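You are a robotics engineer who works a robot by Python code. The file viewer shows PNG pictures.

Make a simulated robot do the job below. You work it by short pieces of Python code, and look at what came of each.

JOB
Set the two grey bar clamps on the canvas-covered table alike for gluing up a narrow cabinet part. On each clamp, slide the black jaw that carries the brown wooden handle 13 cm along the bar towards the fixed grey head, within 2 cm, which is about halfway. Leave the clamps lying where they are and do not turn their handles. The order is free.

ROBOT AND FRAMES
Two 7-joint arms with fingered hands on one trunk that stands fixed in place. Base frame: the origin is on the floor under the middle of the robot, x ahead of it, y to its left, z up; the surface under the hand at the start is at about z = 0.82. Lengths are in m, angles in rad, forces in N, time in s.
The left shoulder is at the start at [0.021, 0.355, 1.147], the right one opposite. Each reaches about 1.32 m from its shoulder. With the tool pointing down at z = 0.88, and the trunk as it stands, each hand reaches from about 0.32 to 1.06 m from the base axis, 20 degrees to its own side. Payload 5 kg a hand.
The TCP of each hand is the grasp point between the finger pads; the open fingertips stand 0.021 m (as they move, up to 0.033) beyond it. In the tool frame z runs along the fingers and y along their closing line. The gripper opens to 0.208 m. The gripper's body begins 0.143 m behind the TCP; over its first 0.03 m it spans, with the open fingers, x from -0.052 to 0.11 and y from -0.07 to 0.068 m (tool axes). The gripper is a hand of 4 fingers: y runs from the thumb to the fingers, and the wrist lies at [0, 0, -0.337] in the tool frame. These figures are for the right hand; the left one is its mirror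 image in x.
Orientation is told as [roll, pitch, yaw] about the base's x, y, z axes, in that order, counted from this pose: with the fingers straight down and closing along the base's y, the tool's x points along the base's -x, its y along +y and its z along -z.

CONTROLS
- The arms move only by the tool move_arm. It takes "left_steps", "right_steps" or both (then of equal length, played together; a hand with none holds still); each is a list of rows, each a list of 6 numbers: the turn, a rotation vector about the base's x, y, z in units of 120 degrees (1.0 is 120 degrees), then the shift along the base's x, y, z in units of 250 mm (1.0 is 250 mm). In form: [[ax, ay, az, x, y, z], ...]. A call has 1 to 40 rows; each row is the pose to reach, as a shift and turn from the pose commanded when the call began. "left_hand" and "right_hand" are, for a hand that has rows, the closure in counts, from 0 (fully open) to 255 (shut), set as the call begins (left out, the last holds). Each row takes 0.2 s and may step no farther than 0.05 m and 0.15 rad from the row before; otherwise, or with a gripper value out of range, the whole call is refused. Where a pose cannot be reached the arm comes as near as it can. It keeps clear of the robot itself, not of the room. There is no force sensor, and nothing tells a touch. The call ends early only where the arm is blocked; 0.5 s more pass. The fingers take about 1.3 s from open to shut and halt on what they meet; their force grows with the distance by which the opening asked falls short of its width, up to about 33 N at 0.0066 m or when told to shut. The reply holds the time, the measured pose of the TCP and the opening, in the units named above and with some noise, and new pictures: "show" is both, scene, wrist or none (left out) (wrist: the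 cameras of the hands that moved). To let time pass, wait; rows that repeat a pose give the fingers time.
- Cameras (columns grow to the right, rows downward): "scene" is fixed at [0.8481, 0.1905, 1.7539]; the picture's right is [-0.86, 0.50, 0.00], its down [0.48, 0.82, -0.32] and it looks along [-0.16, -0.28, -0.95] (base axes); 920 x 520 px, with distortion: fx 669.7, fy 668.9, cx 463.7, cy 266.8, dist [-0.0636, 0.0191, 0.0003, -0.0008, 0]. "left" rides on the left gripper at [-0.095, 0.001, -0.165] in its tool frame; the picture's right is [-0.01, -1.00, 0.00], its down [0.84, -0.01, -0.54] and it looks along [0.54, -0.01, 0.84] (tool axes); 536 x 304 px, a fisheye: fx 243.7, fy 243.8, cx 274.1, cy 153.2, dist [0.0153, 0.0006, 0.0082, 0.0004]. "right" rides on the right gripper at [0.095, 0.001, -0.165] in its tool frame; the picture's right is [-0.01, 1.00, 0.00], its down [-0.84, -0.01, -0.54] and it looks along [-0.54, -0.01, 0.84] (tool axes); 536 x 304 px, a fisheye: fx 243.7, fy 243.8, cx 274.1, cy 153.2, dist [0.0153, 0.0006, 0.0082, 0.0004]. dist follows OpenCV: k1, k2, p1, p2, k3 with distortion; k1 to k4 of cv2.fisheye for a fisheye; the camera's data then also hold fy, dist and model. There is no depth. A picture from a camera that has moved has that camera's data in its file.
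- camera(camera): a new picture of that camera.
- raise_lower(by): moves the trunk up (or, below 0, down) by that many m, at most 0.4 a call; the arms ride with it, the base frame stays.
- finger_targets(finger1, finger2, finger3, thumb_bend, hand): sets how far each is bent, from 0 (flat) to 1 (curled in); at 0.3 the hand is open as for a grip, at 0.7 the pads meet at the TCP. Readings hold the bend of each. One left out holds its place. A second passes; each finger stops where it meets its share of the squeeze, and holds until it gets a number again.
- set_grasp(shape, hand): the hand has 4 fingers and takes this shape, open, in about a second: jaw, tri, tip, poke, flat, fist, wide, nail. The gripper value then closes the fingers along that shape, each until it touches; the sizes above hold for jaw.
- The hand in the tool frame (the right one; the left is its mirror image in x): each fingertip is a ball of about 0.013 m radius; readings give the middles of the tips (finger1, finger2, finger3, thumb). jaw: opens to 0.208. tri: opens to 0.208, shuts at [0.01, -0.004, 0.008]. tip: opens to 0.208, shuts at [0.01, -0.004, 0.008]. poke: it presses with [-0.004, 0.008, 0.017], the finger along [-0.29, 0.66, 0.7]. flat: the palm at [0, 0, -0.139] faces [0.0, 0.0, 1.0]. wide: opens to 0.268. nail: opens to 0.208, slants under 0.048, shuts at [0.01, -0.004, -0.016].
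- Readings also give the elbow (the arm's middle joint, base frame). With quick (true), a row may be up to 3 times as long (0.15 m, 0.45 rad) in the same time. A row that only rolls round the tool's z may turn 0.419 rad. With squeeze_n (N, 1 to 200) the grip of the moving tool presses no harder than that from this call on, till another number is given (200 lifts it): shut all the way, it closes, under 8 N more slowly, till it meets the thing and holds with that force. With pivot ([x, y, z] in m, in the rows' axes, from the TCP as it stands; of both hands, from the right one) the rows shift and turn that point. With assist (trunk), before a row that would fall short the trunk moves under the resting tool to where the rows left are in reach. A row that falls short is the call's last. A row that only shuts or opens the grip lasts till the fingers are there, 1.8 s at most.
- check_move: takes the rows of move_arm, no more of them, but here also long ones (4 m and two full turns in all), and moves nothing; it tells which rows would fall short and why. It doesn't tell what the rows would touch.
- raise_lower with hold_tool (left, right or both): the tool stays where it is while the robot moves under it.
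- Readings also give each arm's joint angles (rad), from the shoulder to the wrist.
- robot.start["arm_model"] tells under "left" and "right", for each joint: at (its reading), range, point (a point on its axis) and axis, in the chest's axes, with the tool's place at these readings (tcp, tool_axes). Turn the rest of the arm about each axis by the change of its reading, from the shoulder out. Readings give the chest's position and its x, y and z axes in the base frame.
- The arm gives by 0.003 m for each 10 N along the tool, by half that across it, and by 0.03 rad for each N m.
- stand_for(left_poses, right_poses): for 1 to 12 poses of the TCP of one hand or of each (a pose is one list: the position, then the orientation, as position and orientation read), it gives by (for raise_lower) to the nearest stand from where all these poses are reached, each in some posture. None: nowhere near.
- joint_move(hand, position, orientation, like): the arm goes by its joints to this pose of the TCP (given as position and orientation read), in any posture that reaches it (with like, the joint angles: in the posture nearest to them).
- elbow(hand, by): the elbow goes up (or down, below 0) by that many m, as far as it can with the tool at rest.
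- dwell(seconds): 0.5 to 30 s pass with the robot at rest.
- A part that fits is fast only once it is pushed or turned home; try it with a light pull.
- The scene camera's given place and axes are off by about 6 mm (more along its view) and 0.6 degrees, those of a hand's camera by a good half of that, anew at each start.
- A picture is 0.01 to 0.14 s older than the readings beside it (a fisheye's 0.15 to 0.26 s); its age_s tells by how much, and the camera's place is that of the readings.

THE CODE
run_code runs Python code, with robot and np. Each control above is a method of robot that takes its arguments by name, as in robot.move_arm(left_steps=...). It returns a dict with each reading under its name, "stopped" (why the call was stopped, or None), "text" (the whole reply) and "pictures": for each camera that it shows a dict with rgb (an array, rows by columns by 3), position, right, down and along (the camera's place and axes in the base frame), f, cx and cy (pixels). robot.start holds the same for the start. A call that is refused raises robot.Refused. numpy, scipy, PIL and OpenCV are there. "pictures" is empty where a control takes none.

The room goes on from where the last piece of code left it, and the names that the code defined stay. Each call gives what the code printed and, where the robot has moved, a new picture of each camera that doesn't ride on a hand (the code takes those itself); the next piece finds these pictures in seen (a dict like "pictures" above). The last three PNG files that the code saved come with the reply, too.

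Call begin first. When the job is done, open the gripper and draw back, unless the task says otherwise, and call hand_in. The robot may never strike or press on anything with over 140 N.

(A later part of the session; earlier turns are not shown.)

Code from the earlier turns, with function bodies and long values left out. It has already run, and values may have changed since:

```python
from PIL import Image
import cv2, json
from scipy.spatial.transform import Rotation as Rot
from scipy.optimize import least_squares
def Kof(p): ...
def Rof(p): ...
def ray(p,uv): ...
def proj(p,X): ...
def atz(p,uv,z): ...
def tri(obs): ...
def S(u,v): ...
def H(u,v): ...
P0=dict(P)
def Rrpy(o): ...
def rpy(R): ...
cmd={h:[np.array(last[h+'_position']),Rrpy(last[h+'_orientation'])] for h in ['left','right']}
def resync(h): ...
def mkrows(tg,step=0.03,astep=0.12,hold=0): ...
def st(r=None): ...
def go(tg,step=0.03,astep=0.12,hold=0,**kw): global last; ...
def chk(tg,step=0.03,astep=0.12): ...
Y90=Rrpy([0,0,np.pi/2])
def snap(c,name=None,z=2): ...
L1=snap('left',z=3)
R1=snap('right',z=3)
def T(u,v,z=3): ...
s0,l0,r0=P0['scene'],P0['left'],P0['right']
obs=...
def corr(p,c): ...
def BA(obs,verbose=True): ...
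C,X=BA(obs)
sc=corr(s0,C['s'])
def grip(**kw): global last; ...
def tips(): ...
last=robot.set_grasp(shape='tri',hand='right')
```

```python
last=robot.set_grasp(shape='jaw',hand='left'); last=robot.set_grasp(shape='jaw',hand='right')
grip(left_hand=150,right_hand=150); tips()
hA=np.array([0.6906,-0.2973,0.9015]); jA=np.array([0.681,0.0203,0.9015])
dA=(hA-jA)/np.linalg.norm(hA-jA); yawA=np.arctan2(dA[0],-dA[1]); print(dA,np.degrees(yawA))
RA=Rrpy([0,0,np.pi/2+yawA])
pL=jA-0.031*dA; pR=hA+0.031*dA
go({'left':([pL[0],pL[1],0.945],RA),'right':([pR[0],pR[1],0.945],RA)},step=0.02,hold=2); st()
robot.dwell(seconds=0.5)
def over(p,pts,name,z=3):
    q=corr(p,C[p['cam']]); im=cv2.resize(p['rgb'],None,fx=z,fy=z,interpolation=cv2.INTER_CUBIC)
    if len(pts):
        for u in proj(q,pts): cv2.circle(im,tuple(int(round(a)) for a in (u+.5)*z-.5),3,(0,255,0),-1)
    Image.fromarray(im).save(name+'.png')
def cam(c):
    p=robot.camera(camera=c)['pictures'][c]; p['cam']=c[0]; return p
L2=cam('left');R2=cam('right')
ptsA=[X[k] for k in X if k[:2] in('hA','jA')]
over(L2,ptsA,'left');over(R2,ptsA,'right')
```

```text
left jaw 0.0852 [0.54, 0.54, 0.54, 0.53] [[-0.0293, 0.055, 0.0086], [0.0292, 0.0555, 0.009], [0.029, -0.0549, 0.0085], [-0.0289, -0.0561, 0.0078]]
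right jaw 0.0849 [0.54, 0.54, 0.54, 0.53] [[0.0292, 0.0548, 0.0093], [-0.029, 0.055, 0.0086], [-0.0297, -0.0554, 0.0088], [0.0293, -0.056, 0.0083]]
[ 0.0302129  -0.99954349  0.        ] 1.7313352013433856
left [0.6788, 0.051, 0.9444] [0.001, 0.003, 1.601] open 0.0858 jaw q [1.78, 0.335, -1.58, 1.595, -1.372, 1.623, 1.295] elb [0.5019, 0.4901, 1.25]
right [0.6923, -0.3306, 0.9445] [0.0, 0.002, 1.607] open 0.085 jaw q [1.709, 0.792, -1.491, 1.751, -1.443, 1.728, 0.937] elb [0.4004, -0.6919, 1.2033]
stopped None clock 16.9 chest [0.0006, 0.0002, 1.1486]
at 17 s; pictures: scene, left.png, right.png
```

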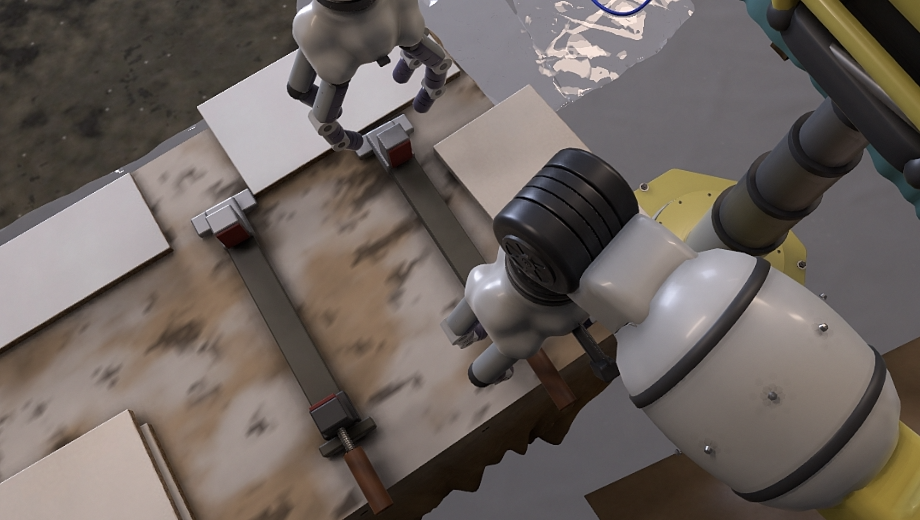

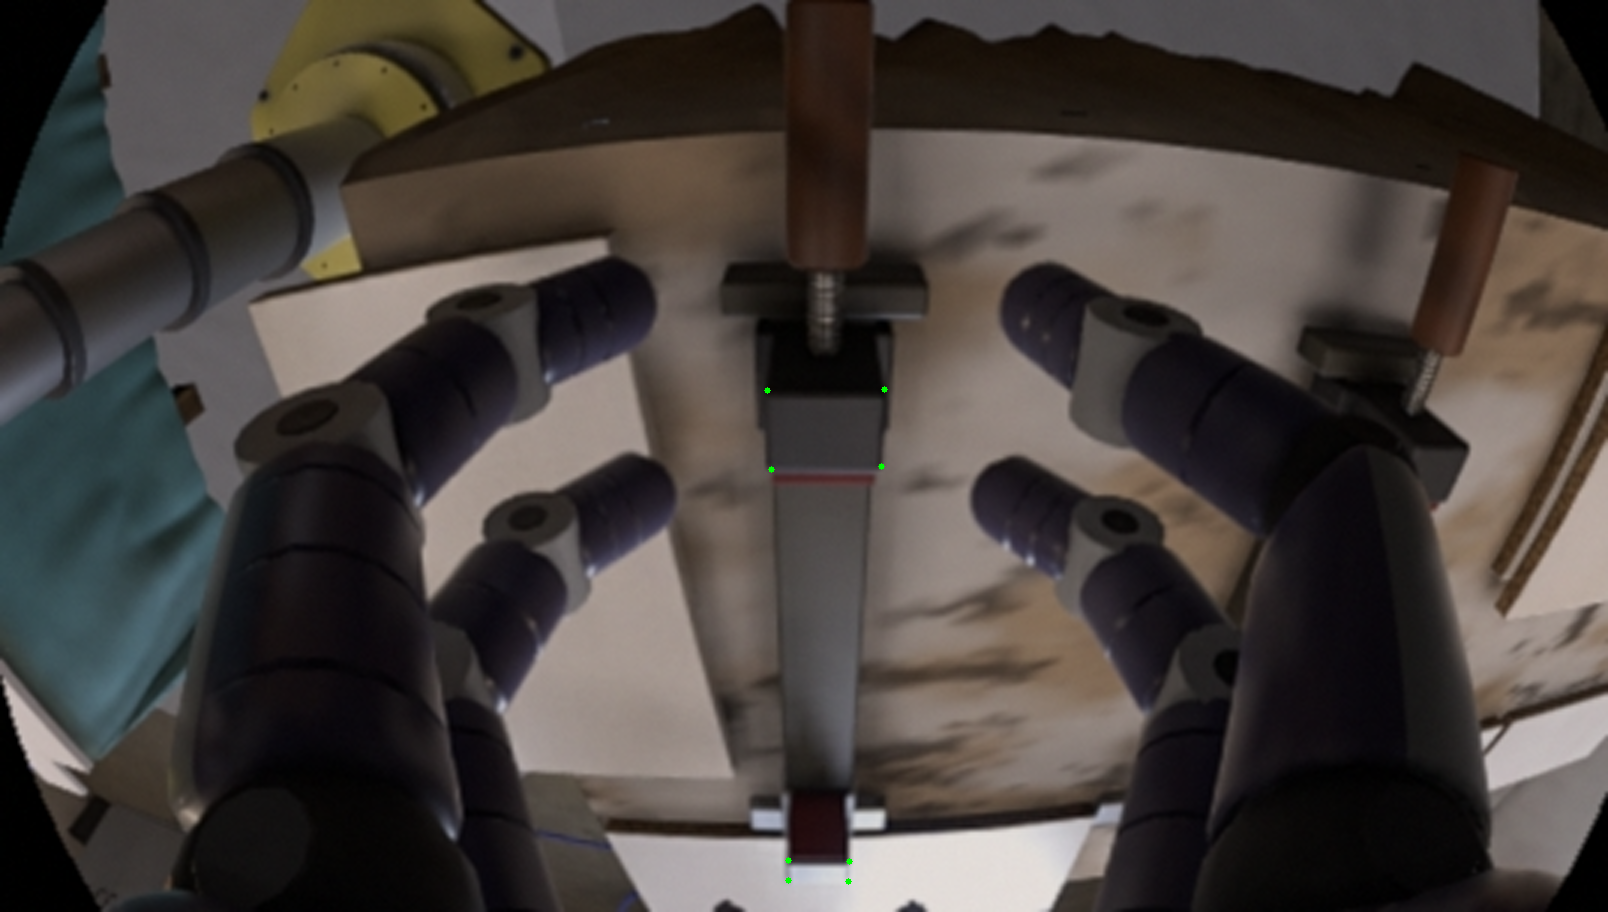

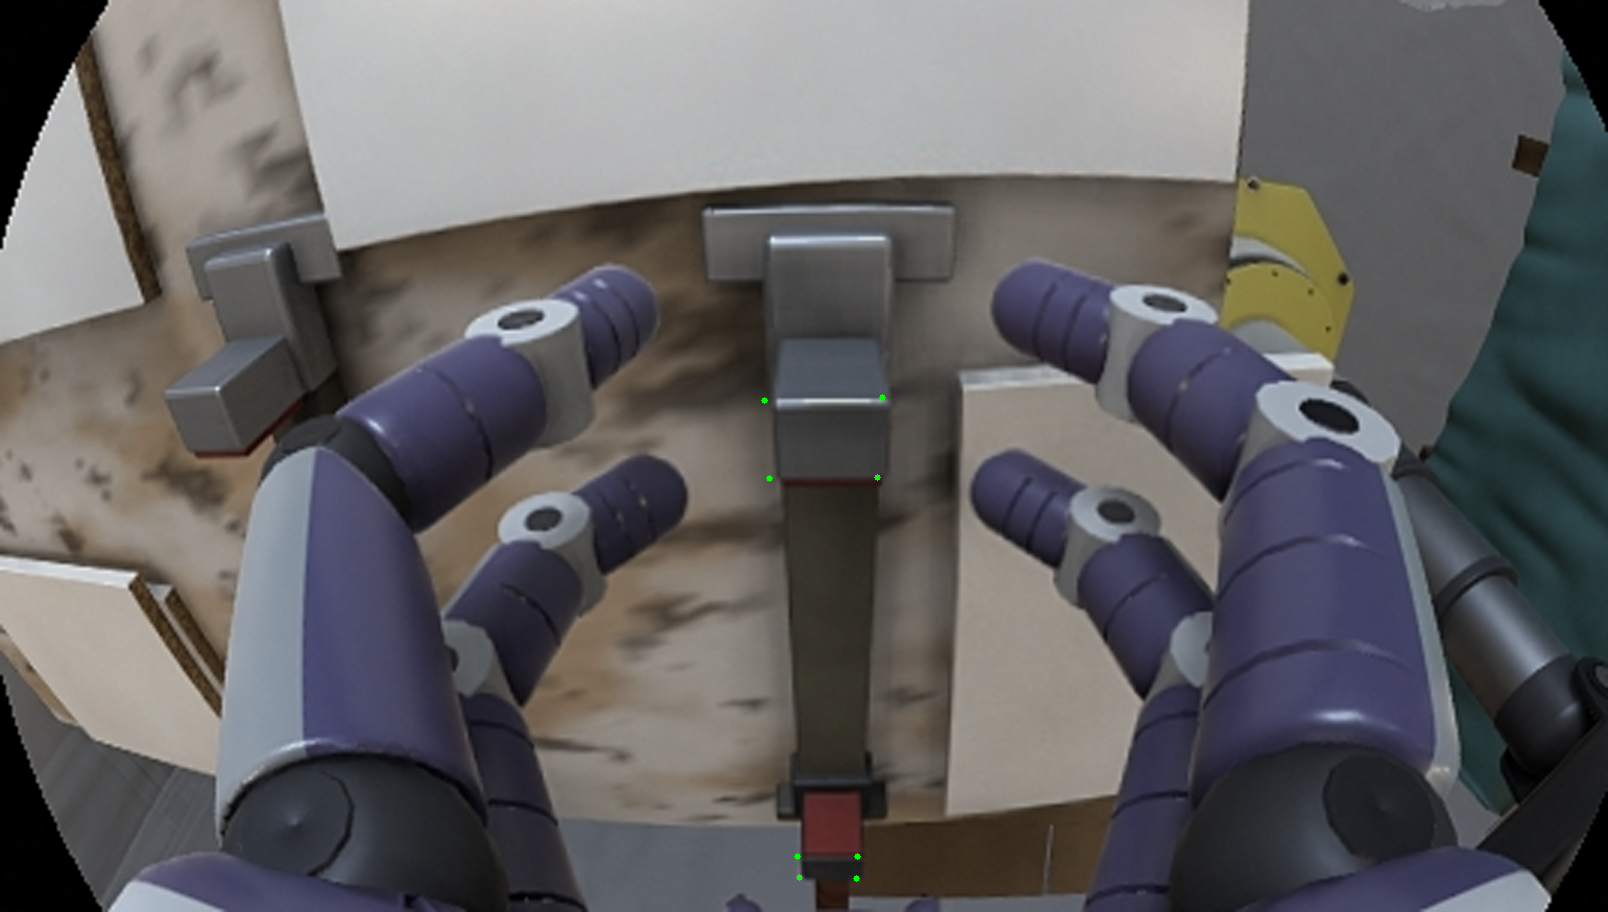

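```python
pR[0]-=0.001
go({'left':([pL[0],pL[1],0.887],RA),'right':([pR[0],pR[1],0.887],RA)},step=0.012,hold=2); st()
last=robot.finger_targets(finger2=0.7,finger3=0.7,hand='right'); tips()
last=robot.finger_targets(finger2=0.7,finger3=0.7,hand='left'); tips()
last=robot.dwell(seconds=0.5); tips(); st()
L3=cam('left');R3=cam('right')
over(L3,ptsA,'left');over(R3,ptsA,'right')
```

```text
left [0.68, 0.0503, 0.8861] [0.001, 0.003, 1.601] open 0.0858 jaw q [1.733, 0.339, -1.632, 1.618, -1.419, 1.555, 1.302] elb [0.5089, 0.4917, 1.2245]
right [0.6916, -0.33, 0.8856] [0.0, 0.0, 1.607] open 0.0849 jaw q [1.653, 0.806, -1.527, 1.778, -1.496, 1.656, 0.944] elb [0.4013, -0.6981, 1.1801]
stopped None clock 19.0 chest [0.0012, 0.0005, 1.147]
left jaw 0.0858 [0.54, 0.54, 0.54, 0.53] [[-0.0293, 0.055, 0.0086], [0.0292, 0.0555, 0.009], [0.029, -0.0549, 0.0085], [-0.0289, -0.0561, 0.0078]]
right fingers 0.0965 [0.54, 0.62, 0.62, 0.53] [[0.0292, 0.0548, 0.0093], [-0.0285, 0.0305, 0.0128], [-0.0292, -0.0296, 0.013], [0.0293, -0.056, 0.0083]]
left fingers 0.0963 [0.54, 0.62, 0.63, 0.53] [[-0.0293, 0.055, 0.0086], [0.0291, 0.0314, 0.0119], [0.0289, -0.0294, 0.0119], [-0.0289, -0.0561, 0.0078]]
right fingers 0.0965 [0.54, 0.62, 0.62, 0.53] [[0.0292, 0.0548, 0.0093], [-0.0288, 0.0303, 0.0124], [-0.0292, -0.0296, 0.013], [0.0293, -0.056, 0.0083]]
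left fingers 0.0963 [0.54, 0.62, 0.63, 0.53] [[-0.0293, 0.055, 0.0086], [0.0291, 0.0314, 0.0119], [0.0289, -0.0294, 0.0119], [-0.0289, -0.0561, 0.0078]]
right fingers 0.0965 [0.54, 0.62, 0.62, 0.53] [[0.0292, 0.0548, 0.0093], [-0.0288, 0.0303, 0.0124], [-0.0292, -0.0296, 0.013], [0.0293, -0.056, 0.0083]]
left [0.6803, 0.0496, 0.888] [0.001, 0.005, 1.601] open 0.0963 fingers q [1.733, 0.34, -1.63, 1.616, -1.417, 1.555, 1.302] elb [0.5089, 0.4917, 1.2245]
right [0.6911, -0.3288, 0.8865] [0.0, -0.003, 1.604] open 0.0965 fingers q [1.653, 0.806, -1.527, 1.778, -1.494, 1.656, 0.942] elb [0.4, -0.6996, 1.179]
stopped None clock 22.2 chest [0.0008, 0.0005, 1.147]
at 22 s; pictures: scene, left.png, right.png
```

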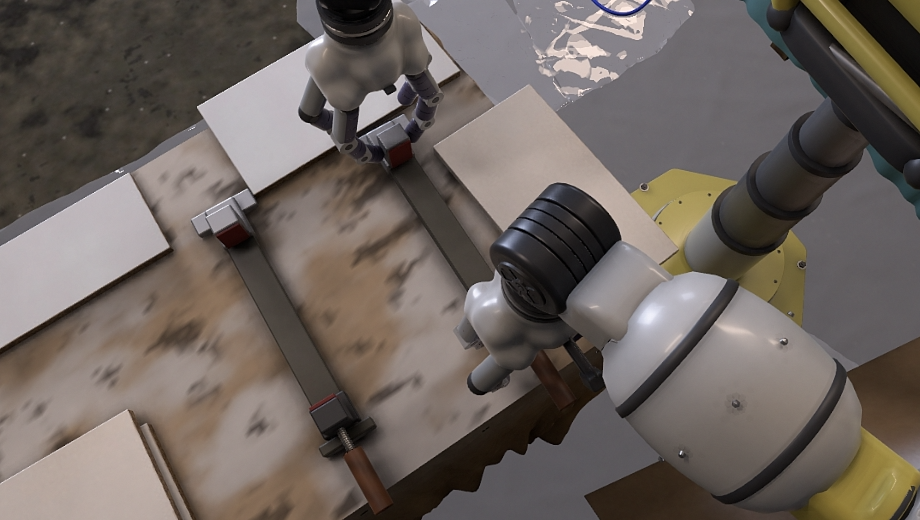

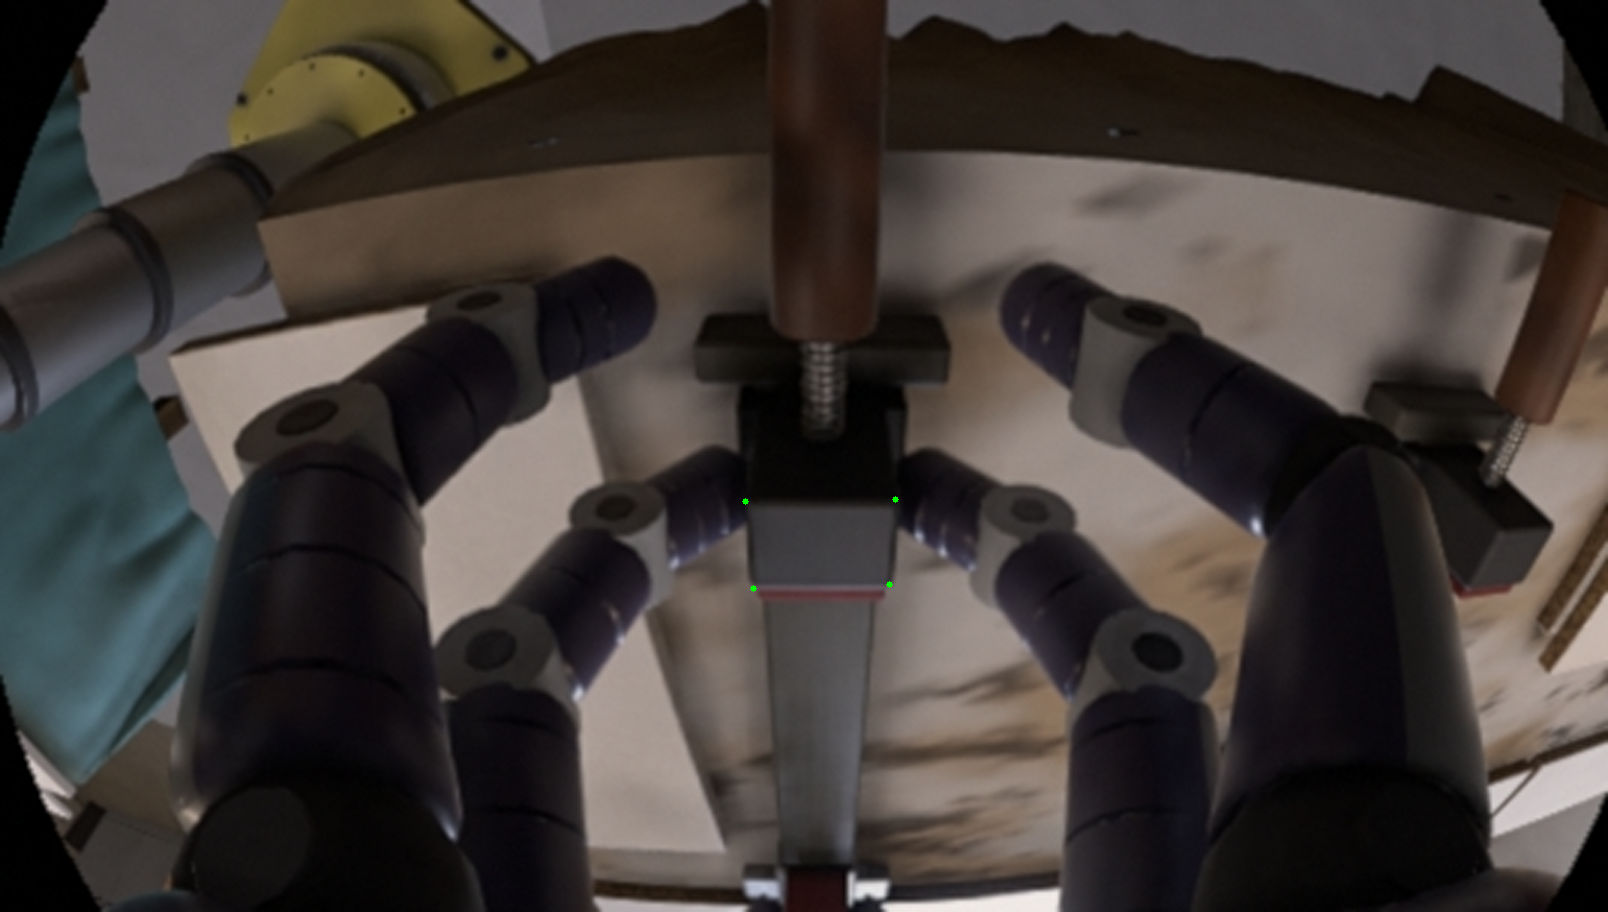

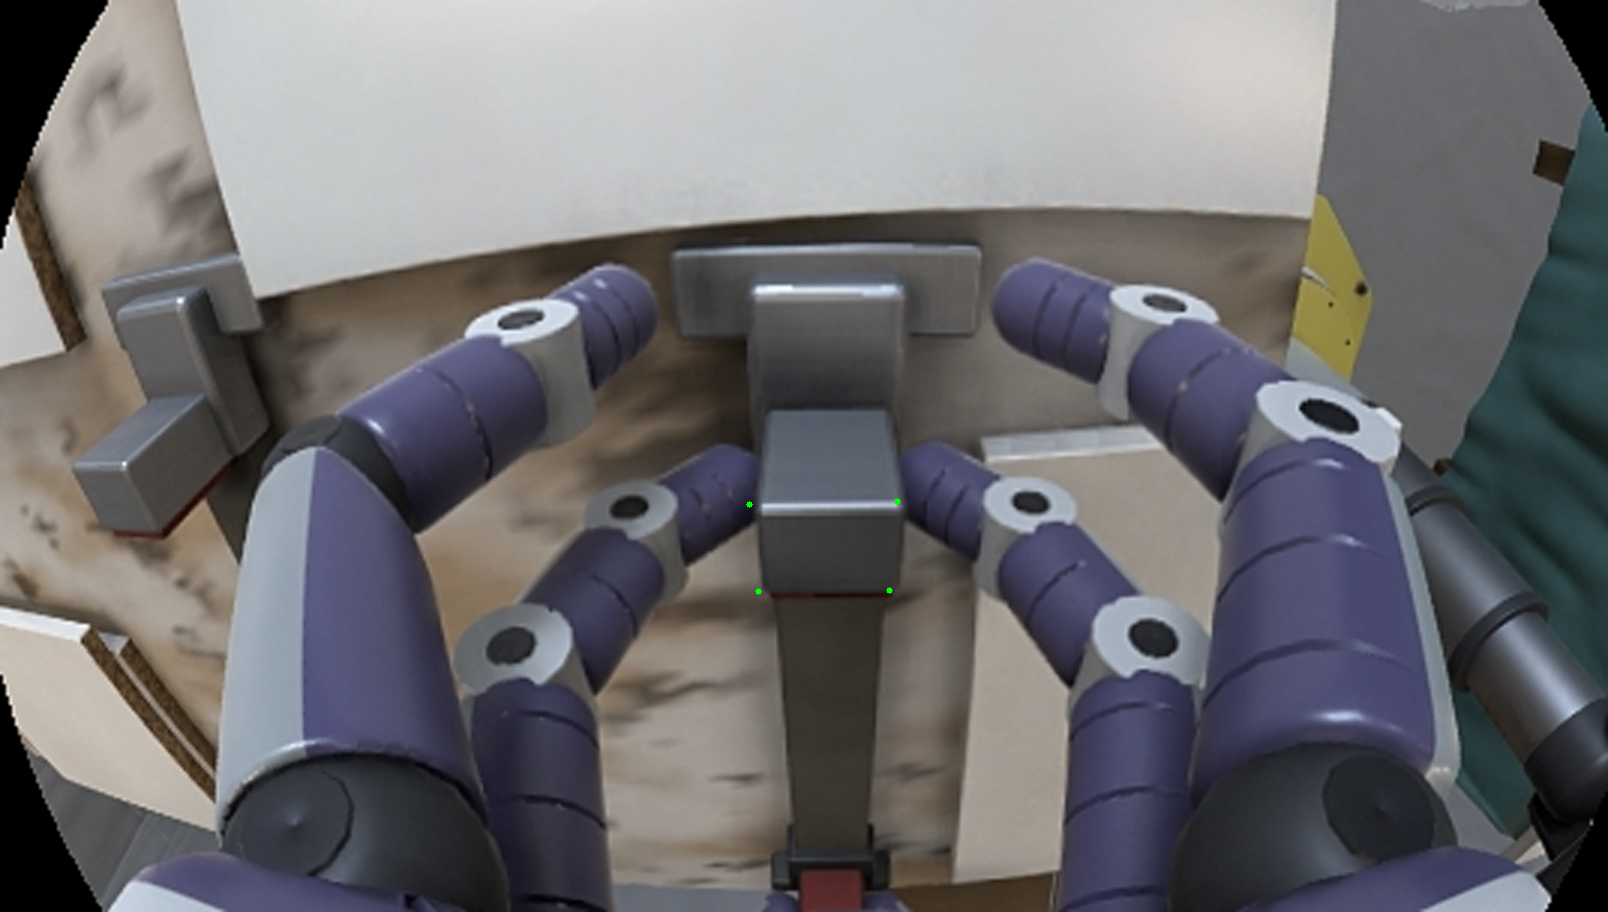

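```python
gL=np.array([pL[0],pL[1],0.887])
go({'left':(gL+0.02*dA,RA)},step=0.004,hold=1); st(); tips()
robot.dwell(seconds=0.5)
def ptsAs(s): return [X[k]+(s*dA if k[0]=='j' else 0) for k in X if k[:2] in('hA','jA')]+[X['footA+'],X['footA-']]
L4=cam('left');R4=cam('right')
over(L4,ptsAs(0.02),'left');over(R4,ptsAs(0.02),'right')
```

```text
left [0.6809, 0.0326, 0.8873] [0.001, 0.001, 1.602] open 0.0963 fingers q [1.733, 0.305, -1.63, 1.592, -1.417, 1.557, 1.312] elb [0.5113, 0.4698, 1.2246]
right [0.6911, -0.3288, 0.8865] [0.0, -0.003, 1.604] open 0.0965 fingers q [1.653, 0.806, -1.527, 1.778, -1.494, 1.656, 0.942] elb [0.4001, -0.6974, 1.1798]
stopped None clock 23.5 chest [0.0009, 0.0006, 1.147]
left fingers 0.0963 [0.54, 0.62, 0.63, 0.53] [[-0.0293, 0.055, 0.0086], [0.0291, 0.0314, 0.0119], [0.0289, -0.0301, 0.0128], [-0.0289, -0.0561, 0.0078]]
right fingers 0.0965 [0.54, 0.62, 0.62, 0.53] [[0.0292, 0.0548, 0.0093], [-0.0288, 0.0303, 0.0124], [-0.0292, -0.0296, 0.013], [0.0293, -0.056, 0.0083]]
at 24 s; pictures: scene, left.png, right.png
```

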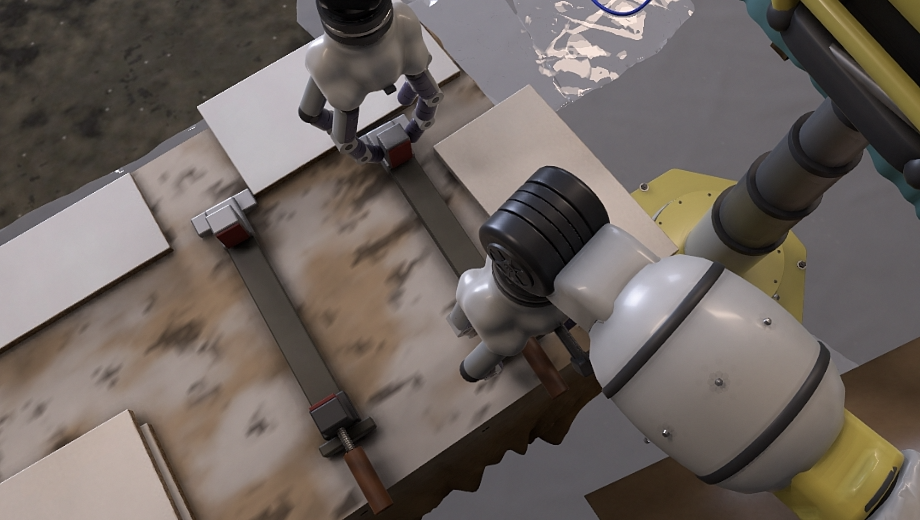

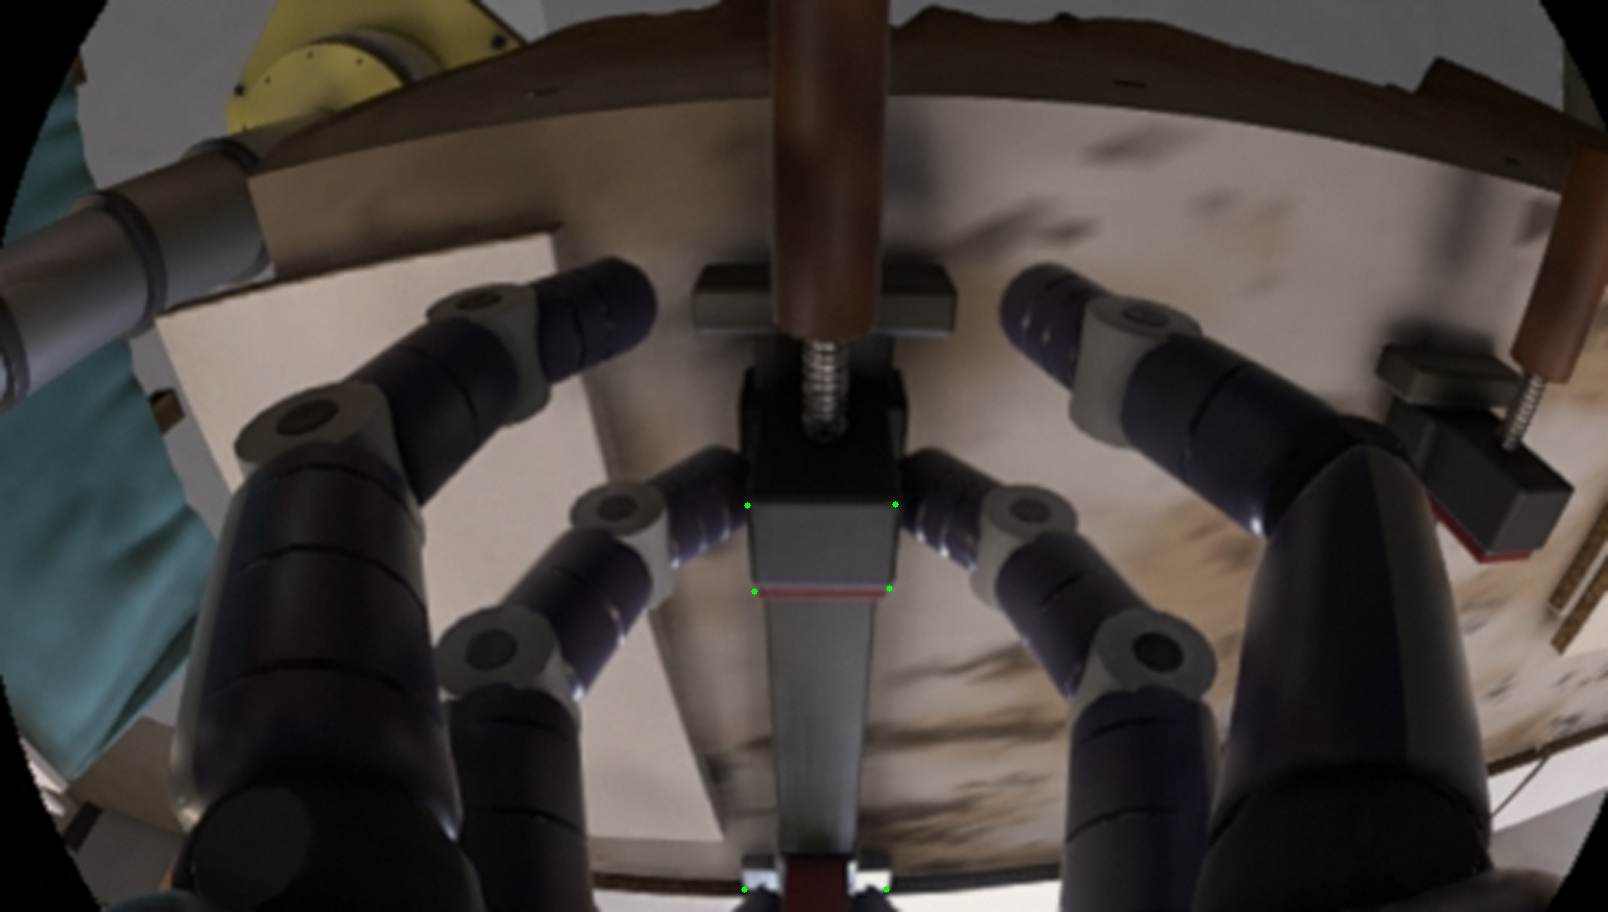

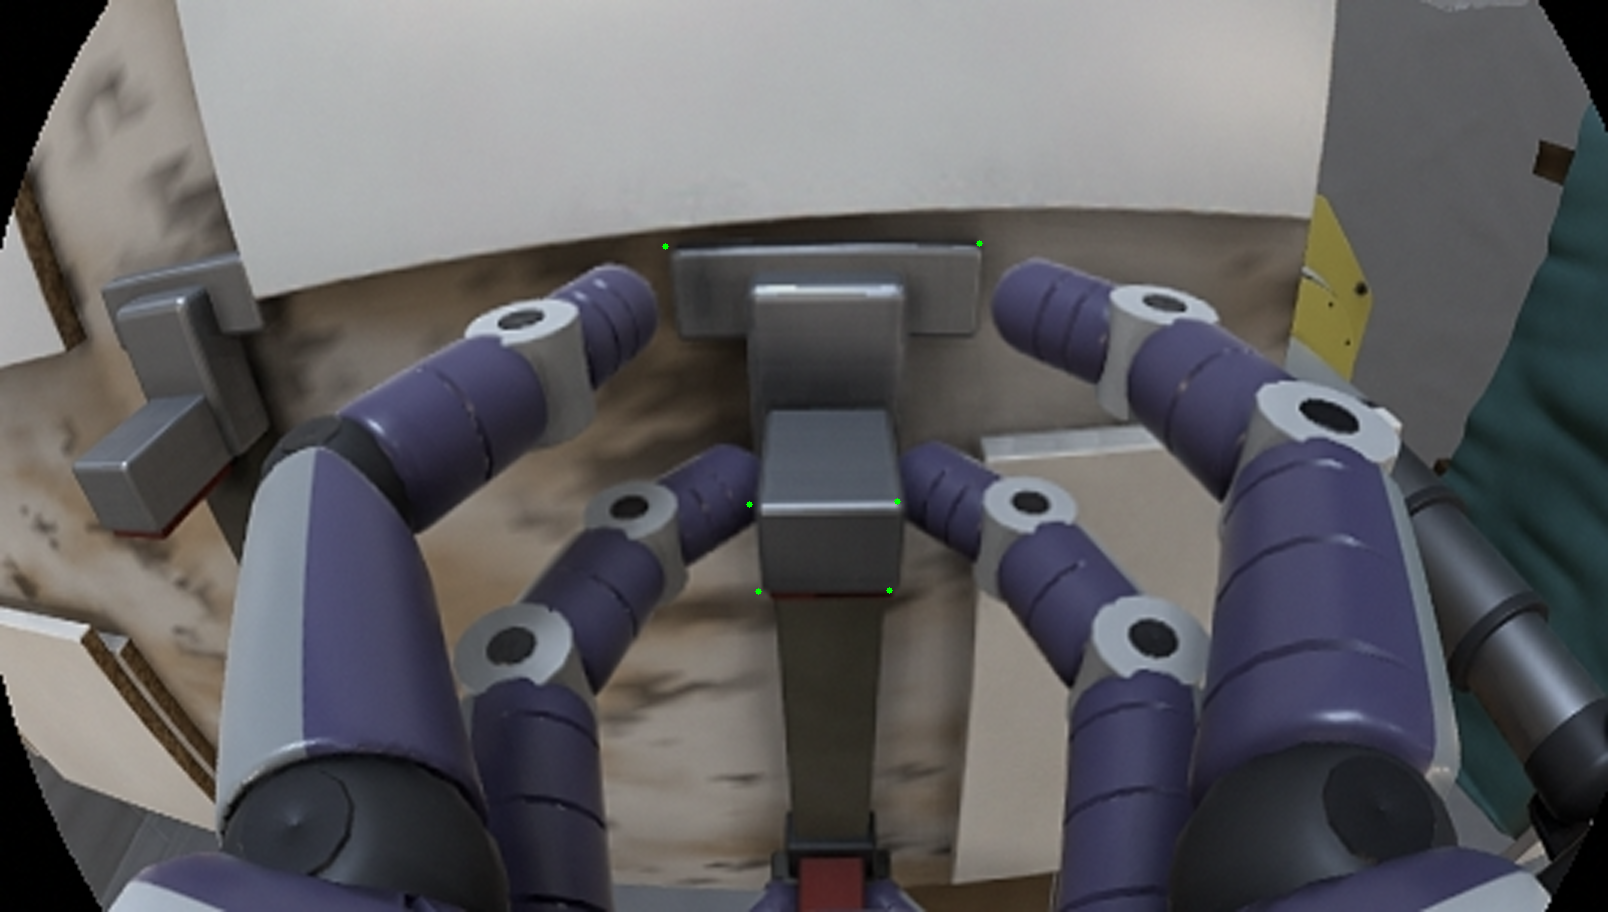

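```python
chk({'left':(gL+0.131*dA,RA)},step=0.006)
go({'left':(gL+0.131*dA,RA)},step=0.006,hold=2); 
last=robot.dwell(seconds=0.5); st(); tips()
L5=cam('left');R5=cam('right')
over(L5,ptsAs(0.13),'left');over(R5,ptsAs(0.13),'right')
```

```text
every row is in reach
left fingertips at the last pose, as now bent (base frame): [[0.628, -0.052, 0.878], [0.654, -0.11, 0.874], [0.715, -0.108, 0.874], [0.739, -0.049, 0.879]]
left [0.6853, -0.0767, 0.8874] [0.001, 0.001, 1.602] open 0.0963 fingers q [1.724, 0.096, -1.62, 1.407, -1.415, 1.56, 1.337] elb [0.5281, 0.3683, 1.2231]
right [0.6911, -0.3288, 0.8865] [0.0, -0.003, 1.604] open 0.0965 fingers q [1.653, 0.806, -1.527, 1.778, -1.494, 1.656, 0.942] elb [0.4006, -0.698, 1.1813]
stopped None clock 28.8 chest [0.0009, 0.0007, 1.147]
left fingers 0.0963 [0.54, 0.62, 0.63, 0.53] [[-0.0293, 0.055, 0.0086], [0.0291, 0.0314, 0.0119], [0.0289, -0.0301, 0.0128], [-0.0289, -0.0561, 0.0078]]
right fingers 0.0965 [0.54, 0.62, 0.62, 0.53] [[0.0292, 0.0548, 0.0093], [-0.0288, 0.0303, 0.0124], [-0.0292, -0.0296, 0.013], [0.0293, -0.056, 0.0083]]
at 29 s; pictures: scene, left.png, right.png
```

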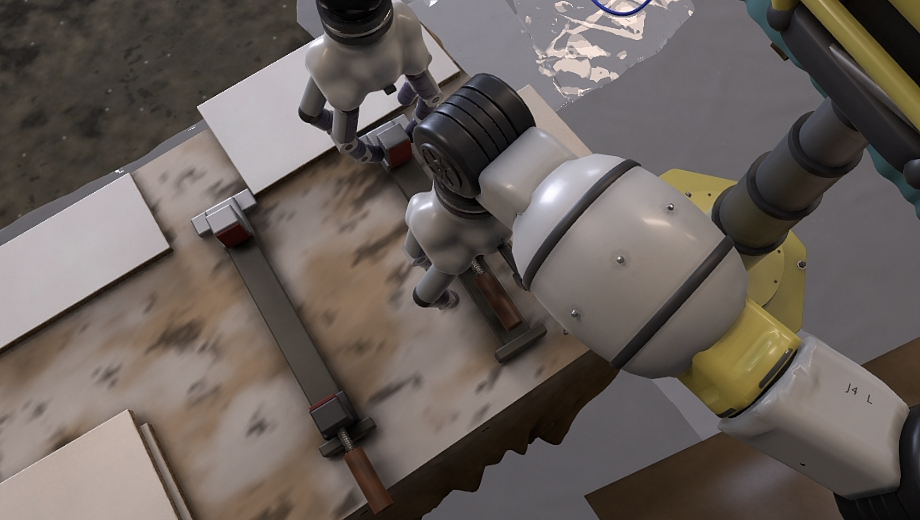

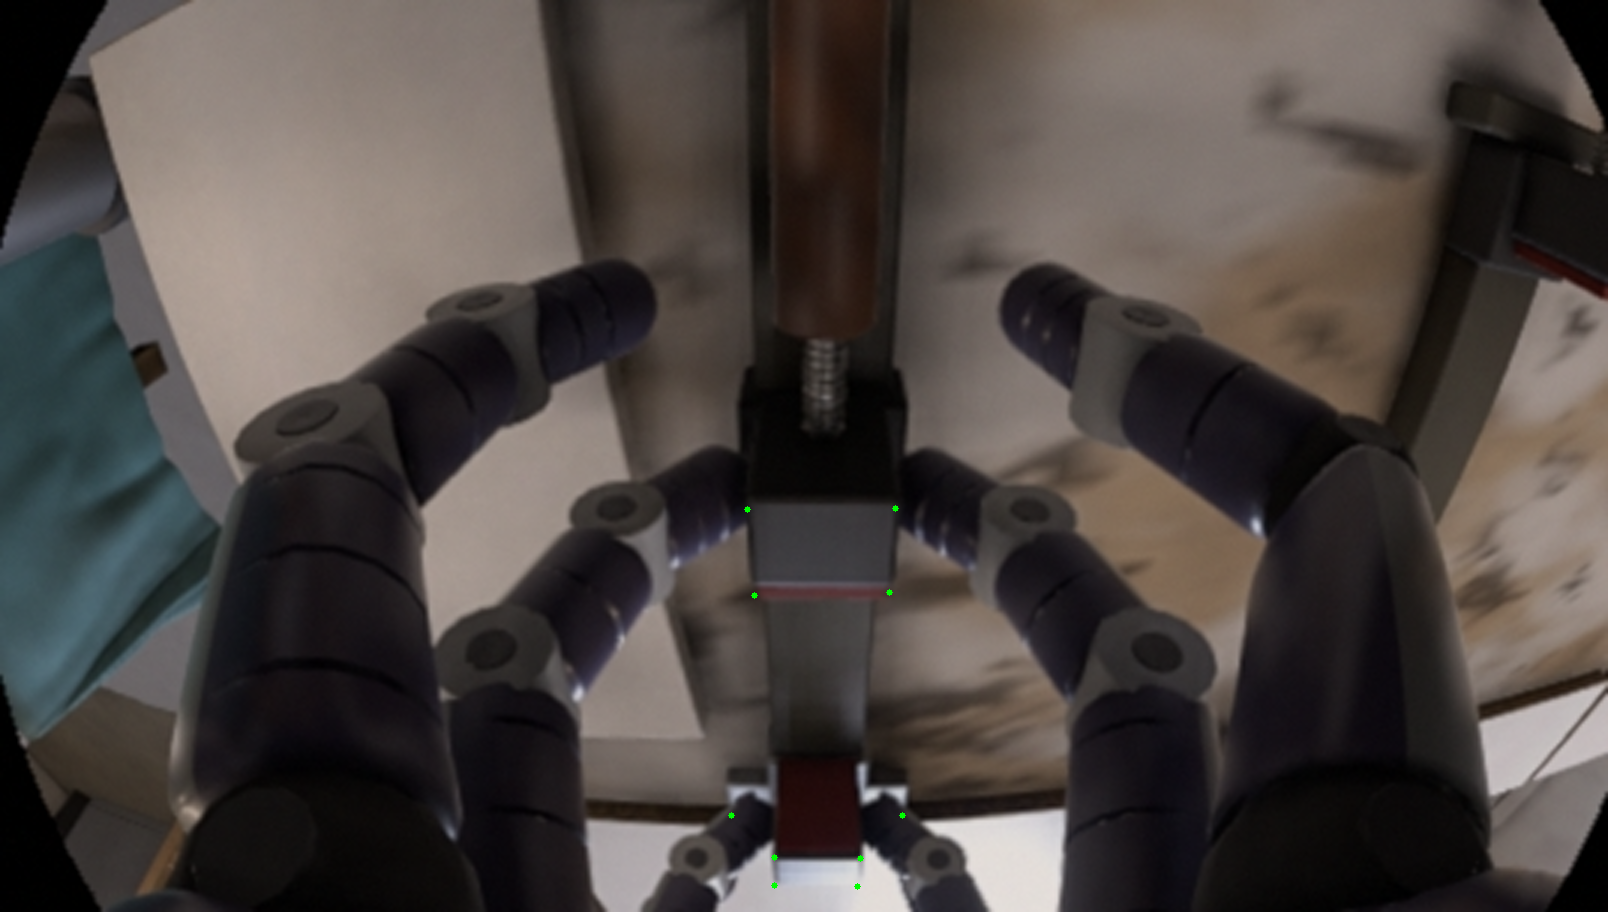

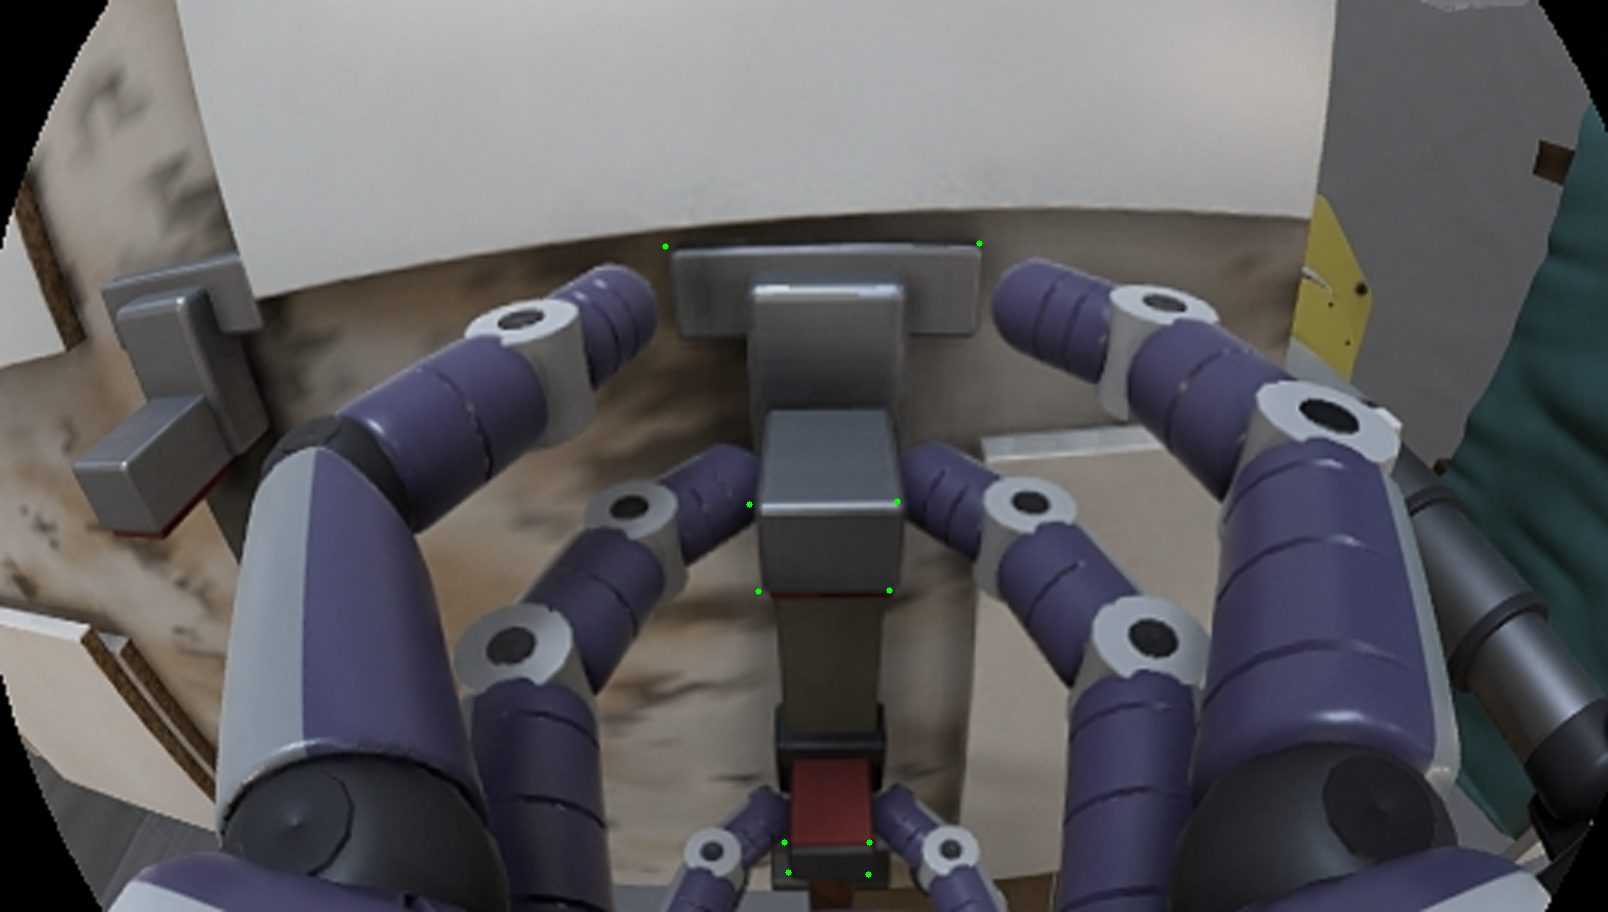

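```python
go({'left':(gL+0.134*dA,RA)},step=0.003,hold=2); st()
last=robot.finger_targets(finger2=0.54,finger3=0.54,hand='left')
last=robot.finger_targets(finger2=0.54,finger3=0.54,hand='right'); tips()
up=np.array([0,0,0.11])
go({'left':(cmd['left'][0]+up,RA),'right':(cmd['right'][0]+up,RA)},step=0.015,hold=1); st()
hB=np.array([0.9591,-0.3048,0.9015]); jB=np.array([0.950,0.0125,0.9015])
dB=(hB-jB)/np.linalg.norm(hB-jB); yawB=np.arctan2(dB[0],-dB[1]); print(np.degrees(yawB))
def Rtilt(a,b,yaw=None):
    # a: fingers lean forward (+x) about the bar axis; b: fingers lean toward -y about the closing line
    yaw=yawB if yaw is None else yaw
    return Rot.from_euler('z',yaw).as_matrix()@Rot.from_euler('y',-np.radians(a)).as_matrix()@Rot.from_euler('x',-np.radians(b)).as_matrix()@Y90
tipL=np.array([0.029,0,0.012]); tipR=np.array([-0.029,0,0.012])
for a,b in [(0,30),(0,40),(5,30),(10,15),(10,25),(10,35),(15,15),(15,25),(20,0),(20,15)]:
    R=Rtilt(a,b); out=[]
    ps=[list(map(float,np.r_[np.array([jB[0],jB[1],z])+s*dB-R@tipL,rpy(R)])) for s,z in [(0,0.875),(0.135,0.875),(0.135,0.95)]]
    print('L',a,b,R[:,2].round(2),robot.stand_for(left_poses=ps)['text'])
for a,b in [(0,0),(0,-10),(5,0),(10,0),(15,0)]:
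    R=Rtilt(a,b)
    ps=[list(map(float,np.r_[np.array([hB[0],hB[1],z])-R@tipR,rpy(R)])) for z in [0.875,0.95]]
    print('R',a,b,robot.stand_for(right_poses=ps)['text'])
```

```text
left [0.6843, -0.0797, 0.8874] [0.001, 0.001, 1.602] open 0.0963 fingers q [1.724, 0.089, -1.62, 1.398, -1.415, 1.562, 1.335] elb [0.5252, 0.3645, 1.2231]
right [0.6911, -0.3288, 0.8865] [0.0, -0.003, 1.604] open 0.0965 fingers q [1.653, 0.806, -1.527, 1.778, -1.494, 1.656, 0.942] elb [0.4006, -0.698, 1.1813]
stopped None clock 29.5 chest [0.0009, 0.0007, 1.147]
left fingers 0.0963 [0.54, 0.54, 0.54, 0.53] [[-0.0293, 0.055, 0.0086], [0.0288, 0.0539, 0.0088], [0.0291, -0.0541, 0.0091], [-0.0289, -0.0561, 0.0078]]
right fingers 0.0965 [0.54, 0.54, 0.54, 0.53] [[0.0292, 0.0548, 0.0093], [-0.0293, 0.0542, 0.0087], [-0.0289, -0.0543, 0.0088], [0.0293, -0.056, 0.0083]]
left [0.6842, -0.0847, 0.9975] [0.001, 0.005, 1.601] open 0.0963 fingers q [1.831, 0.068, -1.541, 1.328, -1.328, 1.674, 1.307] elb [0.5164, 0.3514, 1.2763]
right [0.691, -0.3296, 0.9961] [0.0, -0.002, 1.606] open 0.0965 fingers q [1.778, 0.777, -1.477, 1.717, -1.388, 1.782, 0.934] elb [0.3974, -0.6862, 1.2292]
stopped None clock 34.1 chest [0.0013, -0.0001, 1.1457]
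1.6427630433755342
L 0 30 [ 0.01 -0.5  -0.87] by: None
L 0 40 [ 0.02 -0.64 -0.77] by: None
L 5 30 [ 0.09 -0.5  -0.86] by: None
L 10 15 [ 0.18 -0.25 -0.95] by: None
L 10 25 [ 0.17 -0.42 -0.89] by: 0.0
L 10 35 [ 0.16 -0.57 -0.81] by: 0.0
L 15 15 [ 0.26 -0.25 -0.93] by: 0.0
L 15 25 [ 0.25 -0.42 -0.88] by: 0.0
L 20 0 [ 0.34  0.01 -0.94] by: None
L 20 15 [ 0.34 -0.25 -0.91] by: 0.0
R 0 0 by: None
R 0 -10 by: None
R 5 0 by: 0.0
R 10 0 by: 0.0
R 15 0 by: 0.0
at 34 s; pictures: scene
```

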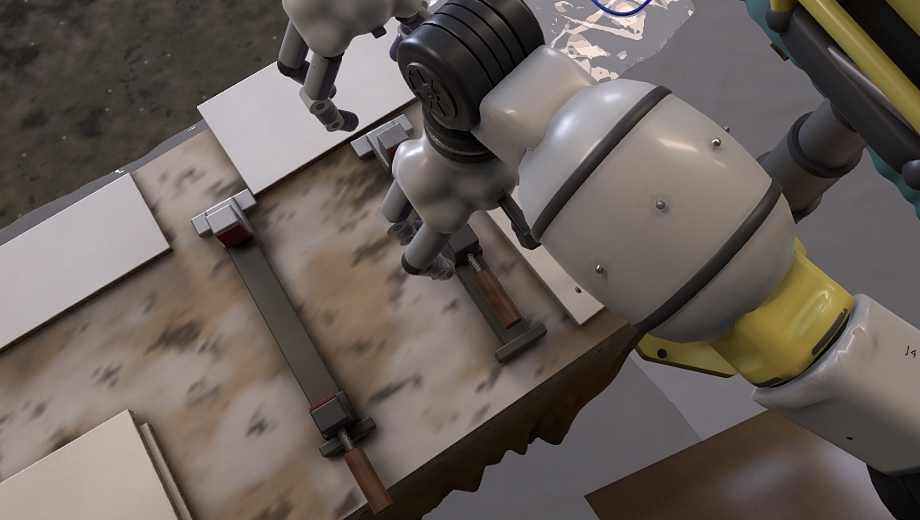

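```python
tipLo=np.array([-0.029,0,0.012])
for name,tp in [('outer',tipLo),('inner',tipL)]:
  for a,b in [(10,30),(10,40),(13,25),(13,35),(15,15),(15,20),(15,30),(18,15),(18,22),(18,30),(22,10),(22,20)]:
    R=Rtilt(a,b)
    tcp=np.array([jB[0],jB[1],0.878])+0.135*dB-R@tp
    w=tcp+R@np.array([0,0,-0.337]); dist=np.linalg.norm(w-np.array([0.021,0.355,1.147]))
    zs=[round((tcp+R@np.array([x,y,0.009]))[2]-0.013,3) for x in(-.029,.029) for y in(-.055,.055)]
    ps=[list(map(float,np.r_[tcp+np.array([0.01,0,dz]),rpy(R)])) for dz in [0,0.07]]
    print(name,a,b,round(dist,3),zs,robot.stand_for(left_poses=ps)['text'])
```

```text
outer 10 30 0.935 [np.float64(0.877), np.float64(0.858), np.float64(0.906), np.float64(0.887)] by: None
outer 10 40 0.92 [np.float64(0.877), np.float64(0.858), np.float64(0.914), np.float64(0.894)] by: 0.0
outer 13 25 0.929 [np.float64(0.88), np.float64(0.855), np.float64(0.904), np.float64(0.879)] by: None
outer 13 35 0.912 [np.float64(0.88), np.float64(0.855), np.float64(0.912), np.float64(0.887)] by: 0.0
outer 15 15 0.942 [np.float64(0.882), np.float64(0.854), np.float64(0.897), np.float64(0.868)] by: None
outer 15 20 0.93 [np.float64(0.882), np.float64(0.853), np.float64(0.901), np.float64(0.873)] by: None
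outer 15 30 0.91 [np.float64(0.882), np.float64(0.853), np.float64(0.91), np.float64(0.881)] by: 0.0
outer 18 15 0.926 [np.float64(0.885), np.float64(0.851), np.float64(0.899), np.float64(0.865)] by: None
outer 18 22 0.91 [np.float64(0.885), np.float64(0.851), np.float64(0.905), np.float64(0.871)] by: 0.0
outer 18 30 0.895 [np.float64(0.884), np.float64(0.85), np.float64(0.912), np.float64(0.878)] by: 0.0
outer 22 10 0.92 [np.float64(0.888), np.float64(0.847), np.float64(0.898), np.float64(0.856)] by: None
outer 22 20 0.894 [np.float64(0.888), np.float64(0.847), np.float64(0.907), np.float64(0.865)] by: 0.0
inner 10 30 0.921 [np.float64(0.849), np.float64(0.829), np.float64(0.877), np.float64(0.858)] by: None
inner 10 40 0.913 [np.float64(0.84), np.float64(0.821), np.float64(0.877), np.float64(0.858)] by: 0.0
inner 13 25 0.913 [np.float64(0.856), np.float64(0.831), np.float64(0.88), np.float64(0.855)] by: 0.0
inner 13 35 0.903 [np.float64(0.847), np.float64(0.823), np.float64(0.88), np.float64(0.855)] by: 0.0
inner 15 15 0.92 [np.float64(0.868), np.float64(0.839), np.float64(0.882), np.float64(0.854)] by: None
inner 15 20 0.91 [np.float64(0.863), np.float64(0.834), np.float64(0.882), np.float64(0.853)] by: 0.0
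inner 15 30 0.898 [np.float64(0.854), np.float64(0.825), np.float64(0.882), np.float64(0.853)] by: 0.0
inner 18 15 0.904 [np.float64(0.87), np.float64(0.836), np.float64(0.885), np.float64(0.851)] by: 0.0
inner 18 22 0.893 [np.float64(0.864), np.float64(0.83), np.float64(0.885), np.float64(0.851)] by: 0.0
inner 18 30 0.884 [np.float64(0.857), np.float64(0.823), np.float64(0.884), np.float64(0.85)] by: 0.0
inner 22 10 0.895 [np.float64(0.879), np.float64(0.838), np.float64(0.888), np.float64(0.847)] by: 0.0
inner 22 20 0.876 [np.float64(0.87), np.float64(0.829), np.float64(0.888), np.float64(0.847)] by: 0.0
at 34 s; pictures: scene
```

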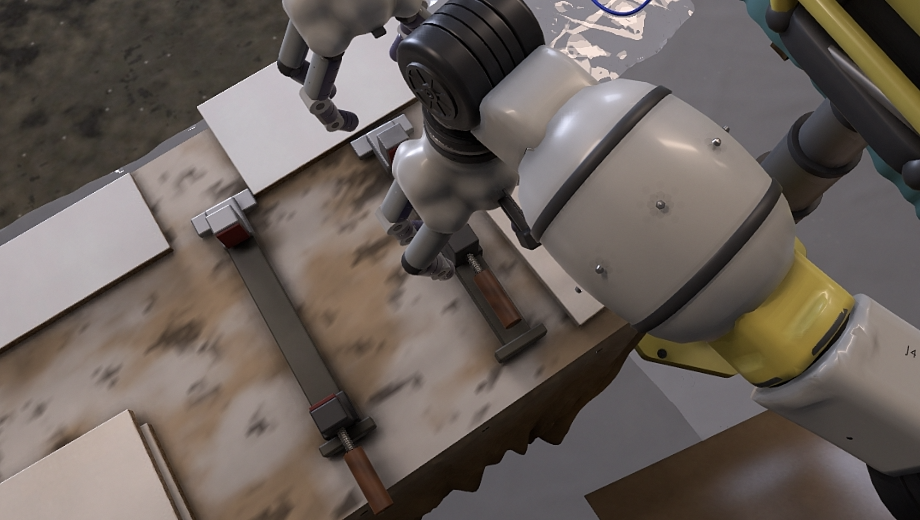

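```python
RLB=Rtilt(14,35); RRB=Rtilt(10,0)
gLB=np.array([jB[0],jB[1],0.879])-0.002*dB-RLB@tipLo
gRB=np.array([hB[0],hB[1],0.879])+0.002*dB-RRB@tipR
hv=np.array([0,0,0.085])
print(gLB,gRB)
tg={'left':(gLB+hv,RLB),'right':(gRB+hv,RRB)}
r=chk(tg,step=0.02,astep=0.08)
if 'every row is in reach' in r['text']:
    go(tg,step=0.02,astep=0.08,hold=2); last=robot.dwell(seconds=0.5); st()
    def box(c,d,w=0.0185,l=0.0155):
        n=np.array([-d[1],d[0],0]); return [c+a*w*n+b*l*d for a in(-1,1) for b in(-1,1)]
    L6=cam('left');R6=cam('right')
    pb=box(hB,dB)+box(jB,dB)+ptsAs(0.13)
    over(L6,pb,'left');over(R6,pb,'right')
```

```text
[ 0.94402688 -0.00254991  0.90467746] [ 0.95790578 -0.335847    0.89081769]
every row is in reach
left fingertips at the last pose, as now bent (base frame): [[0.896, 0.015, 0.953], [0.891, -0.033, 0.986], [0.995, -0.03, 1.012], [1.004, 0.018, 0.981]]
right fingertips at the last pose, as now bent (base frame): [[0.907, -0.367, 0.957], [0.906, -0.309, 0.957], [1.014, -0.306, 0.976], [1.016, -0.364, 0.977]]
left [0.9439, -0.0029, 0.9882] [-0.296, 0.589, 1.434] open 0.0963 fingers q [1.581, 0.325, -1.34, 1.108, -1.393, 1.189, 0.702] elb [0.5155, 0.4845, 1.1613]
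right [0.9592, -0.3385, 0.9748] [-0.179, 0.001, 1.603] open 0.0965 fingers q [1.719, 0.466, -1.504, 1.012, -1.618, 1.597, 0.513] elb [0.4872, -0.551, 1.2225]
stopped None clock 38.1 chest [0.0002, -0.0001, 1.149]
at 38 s; pictures: scene, left.png, right.png
```

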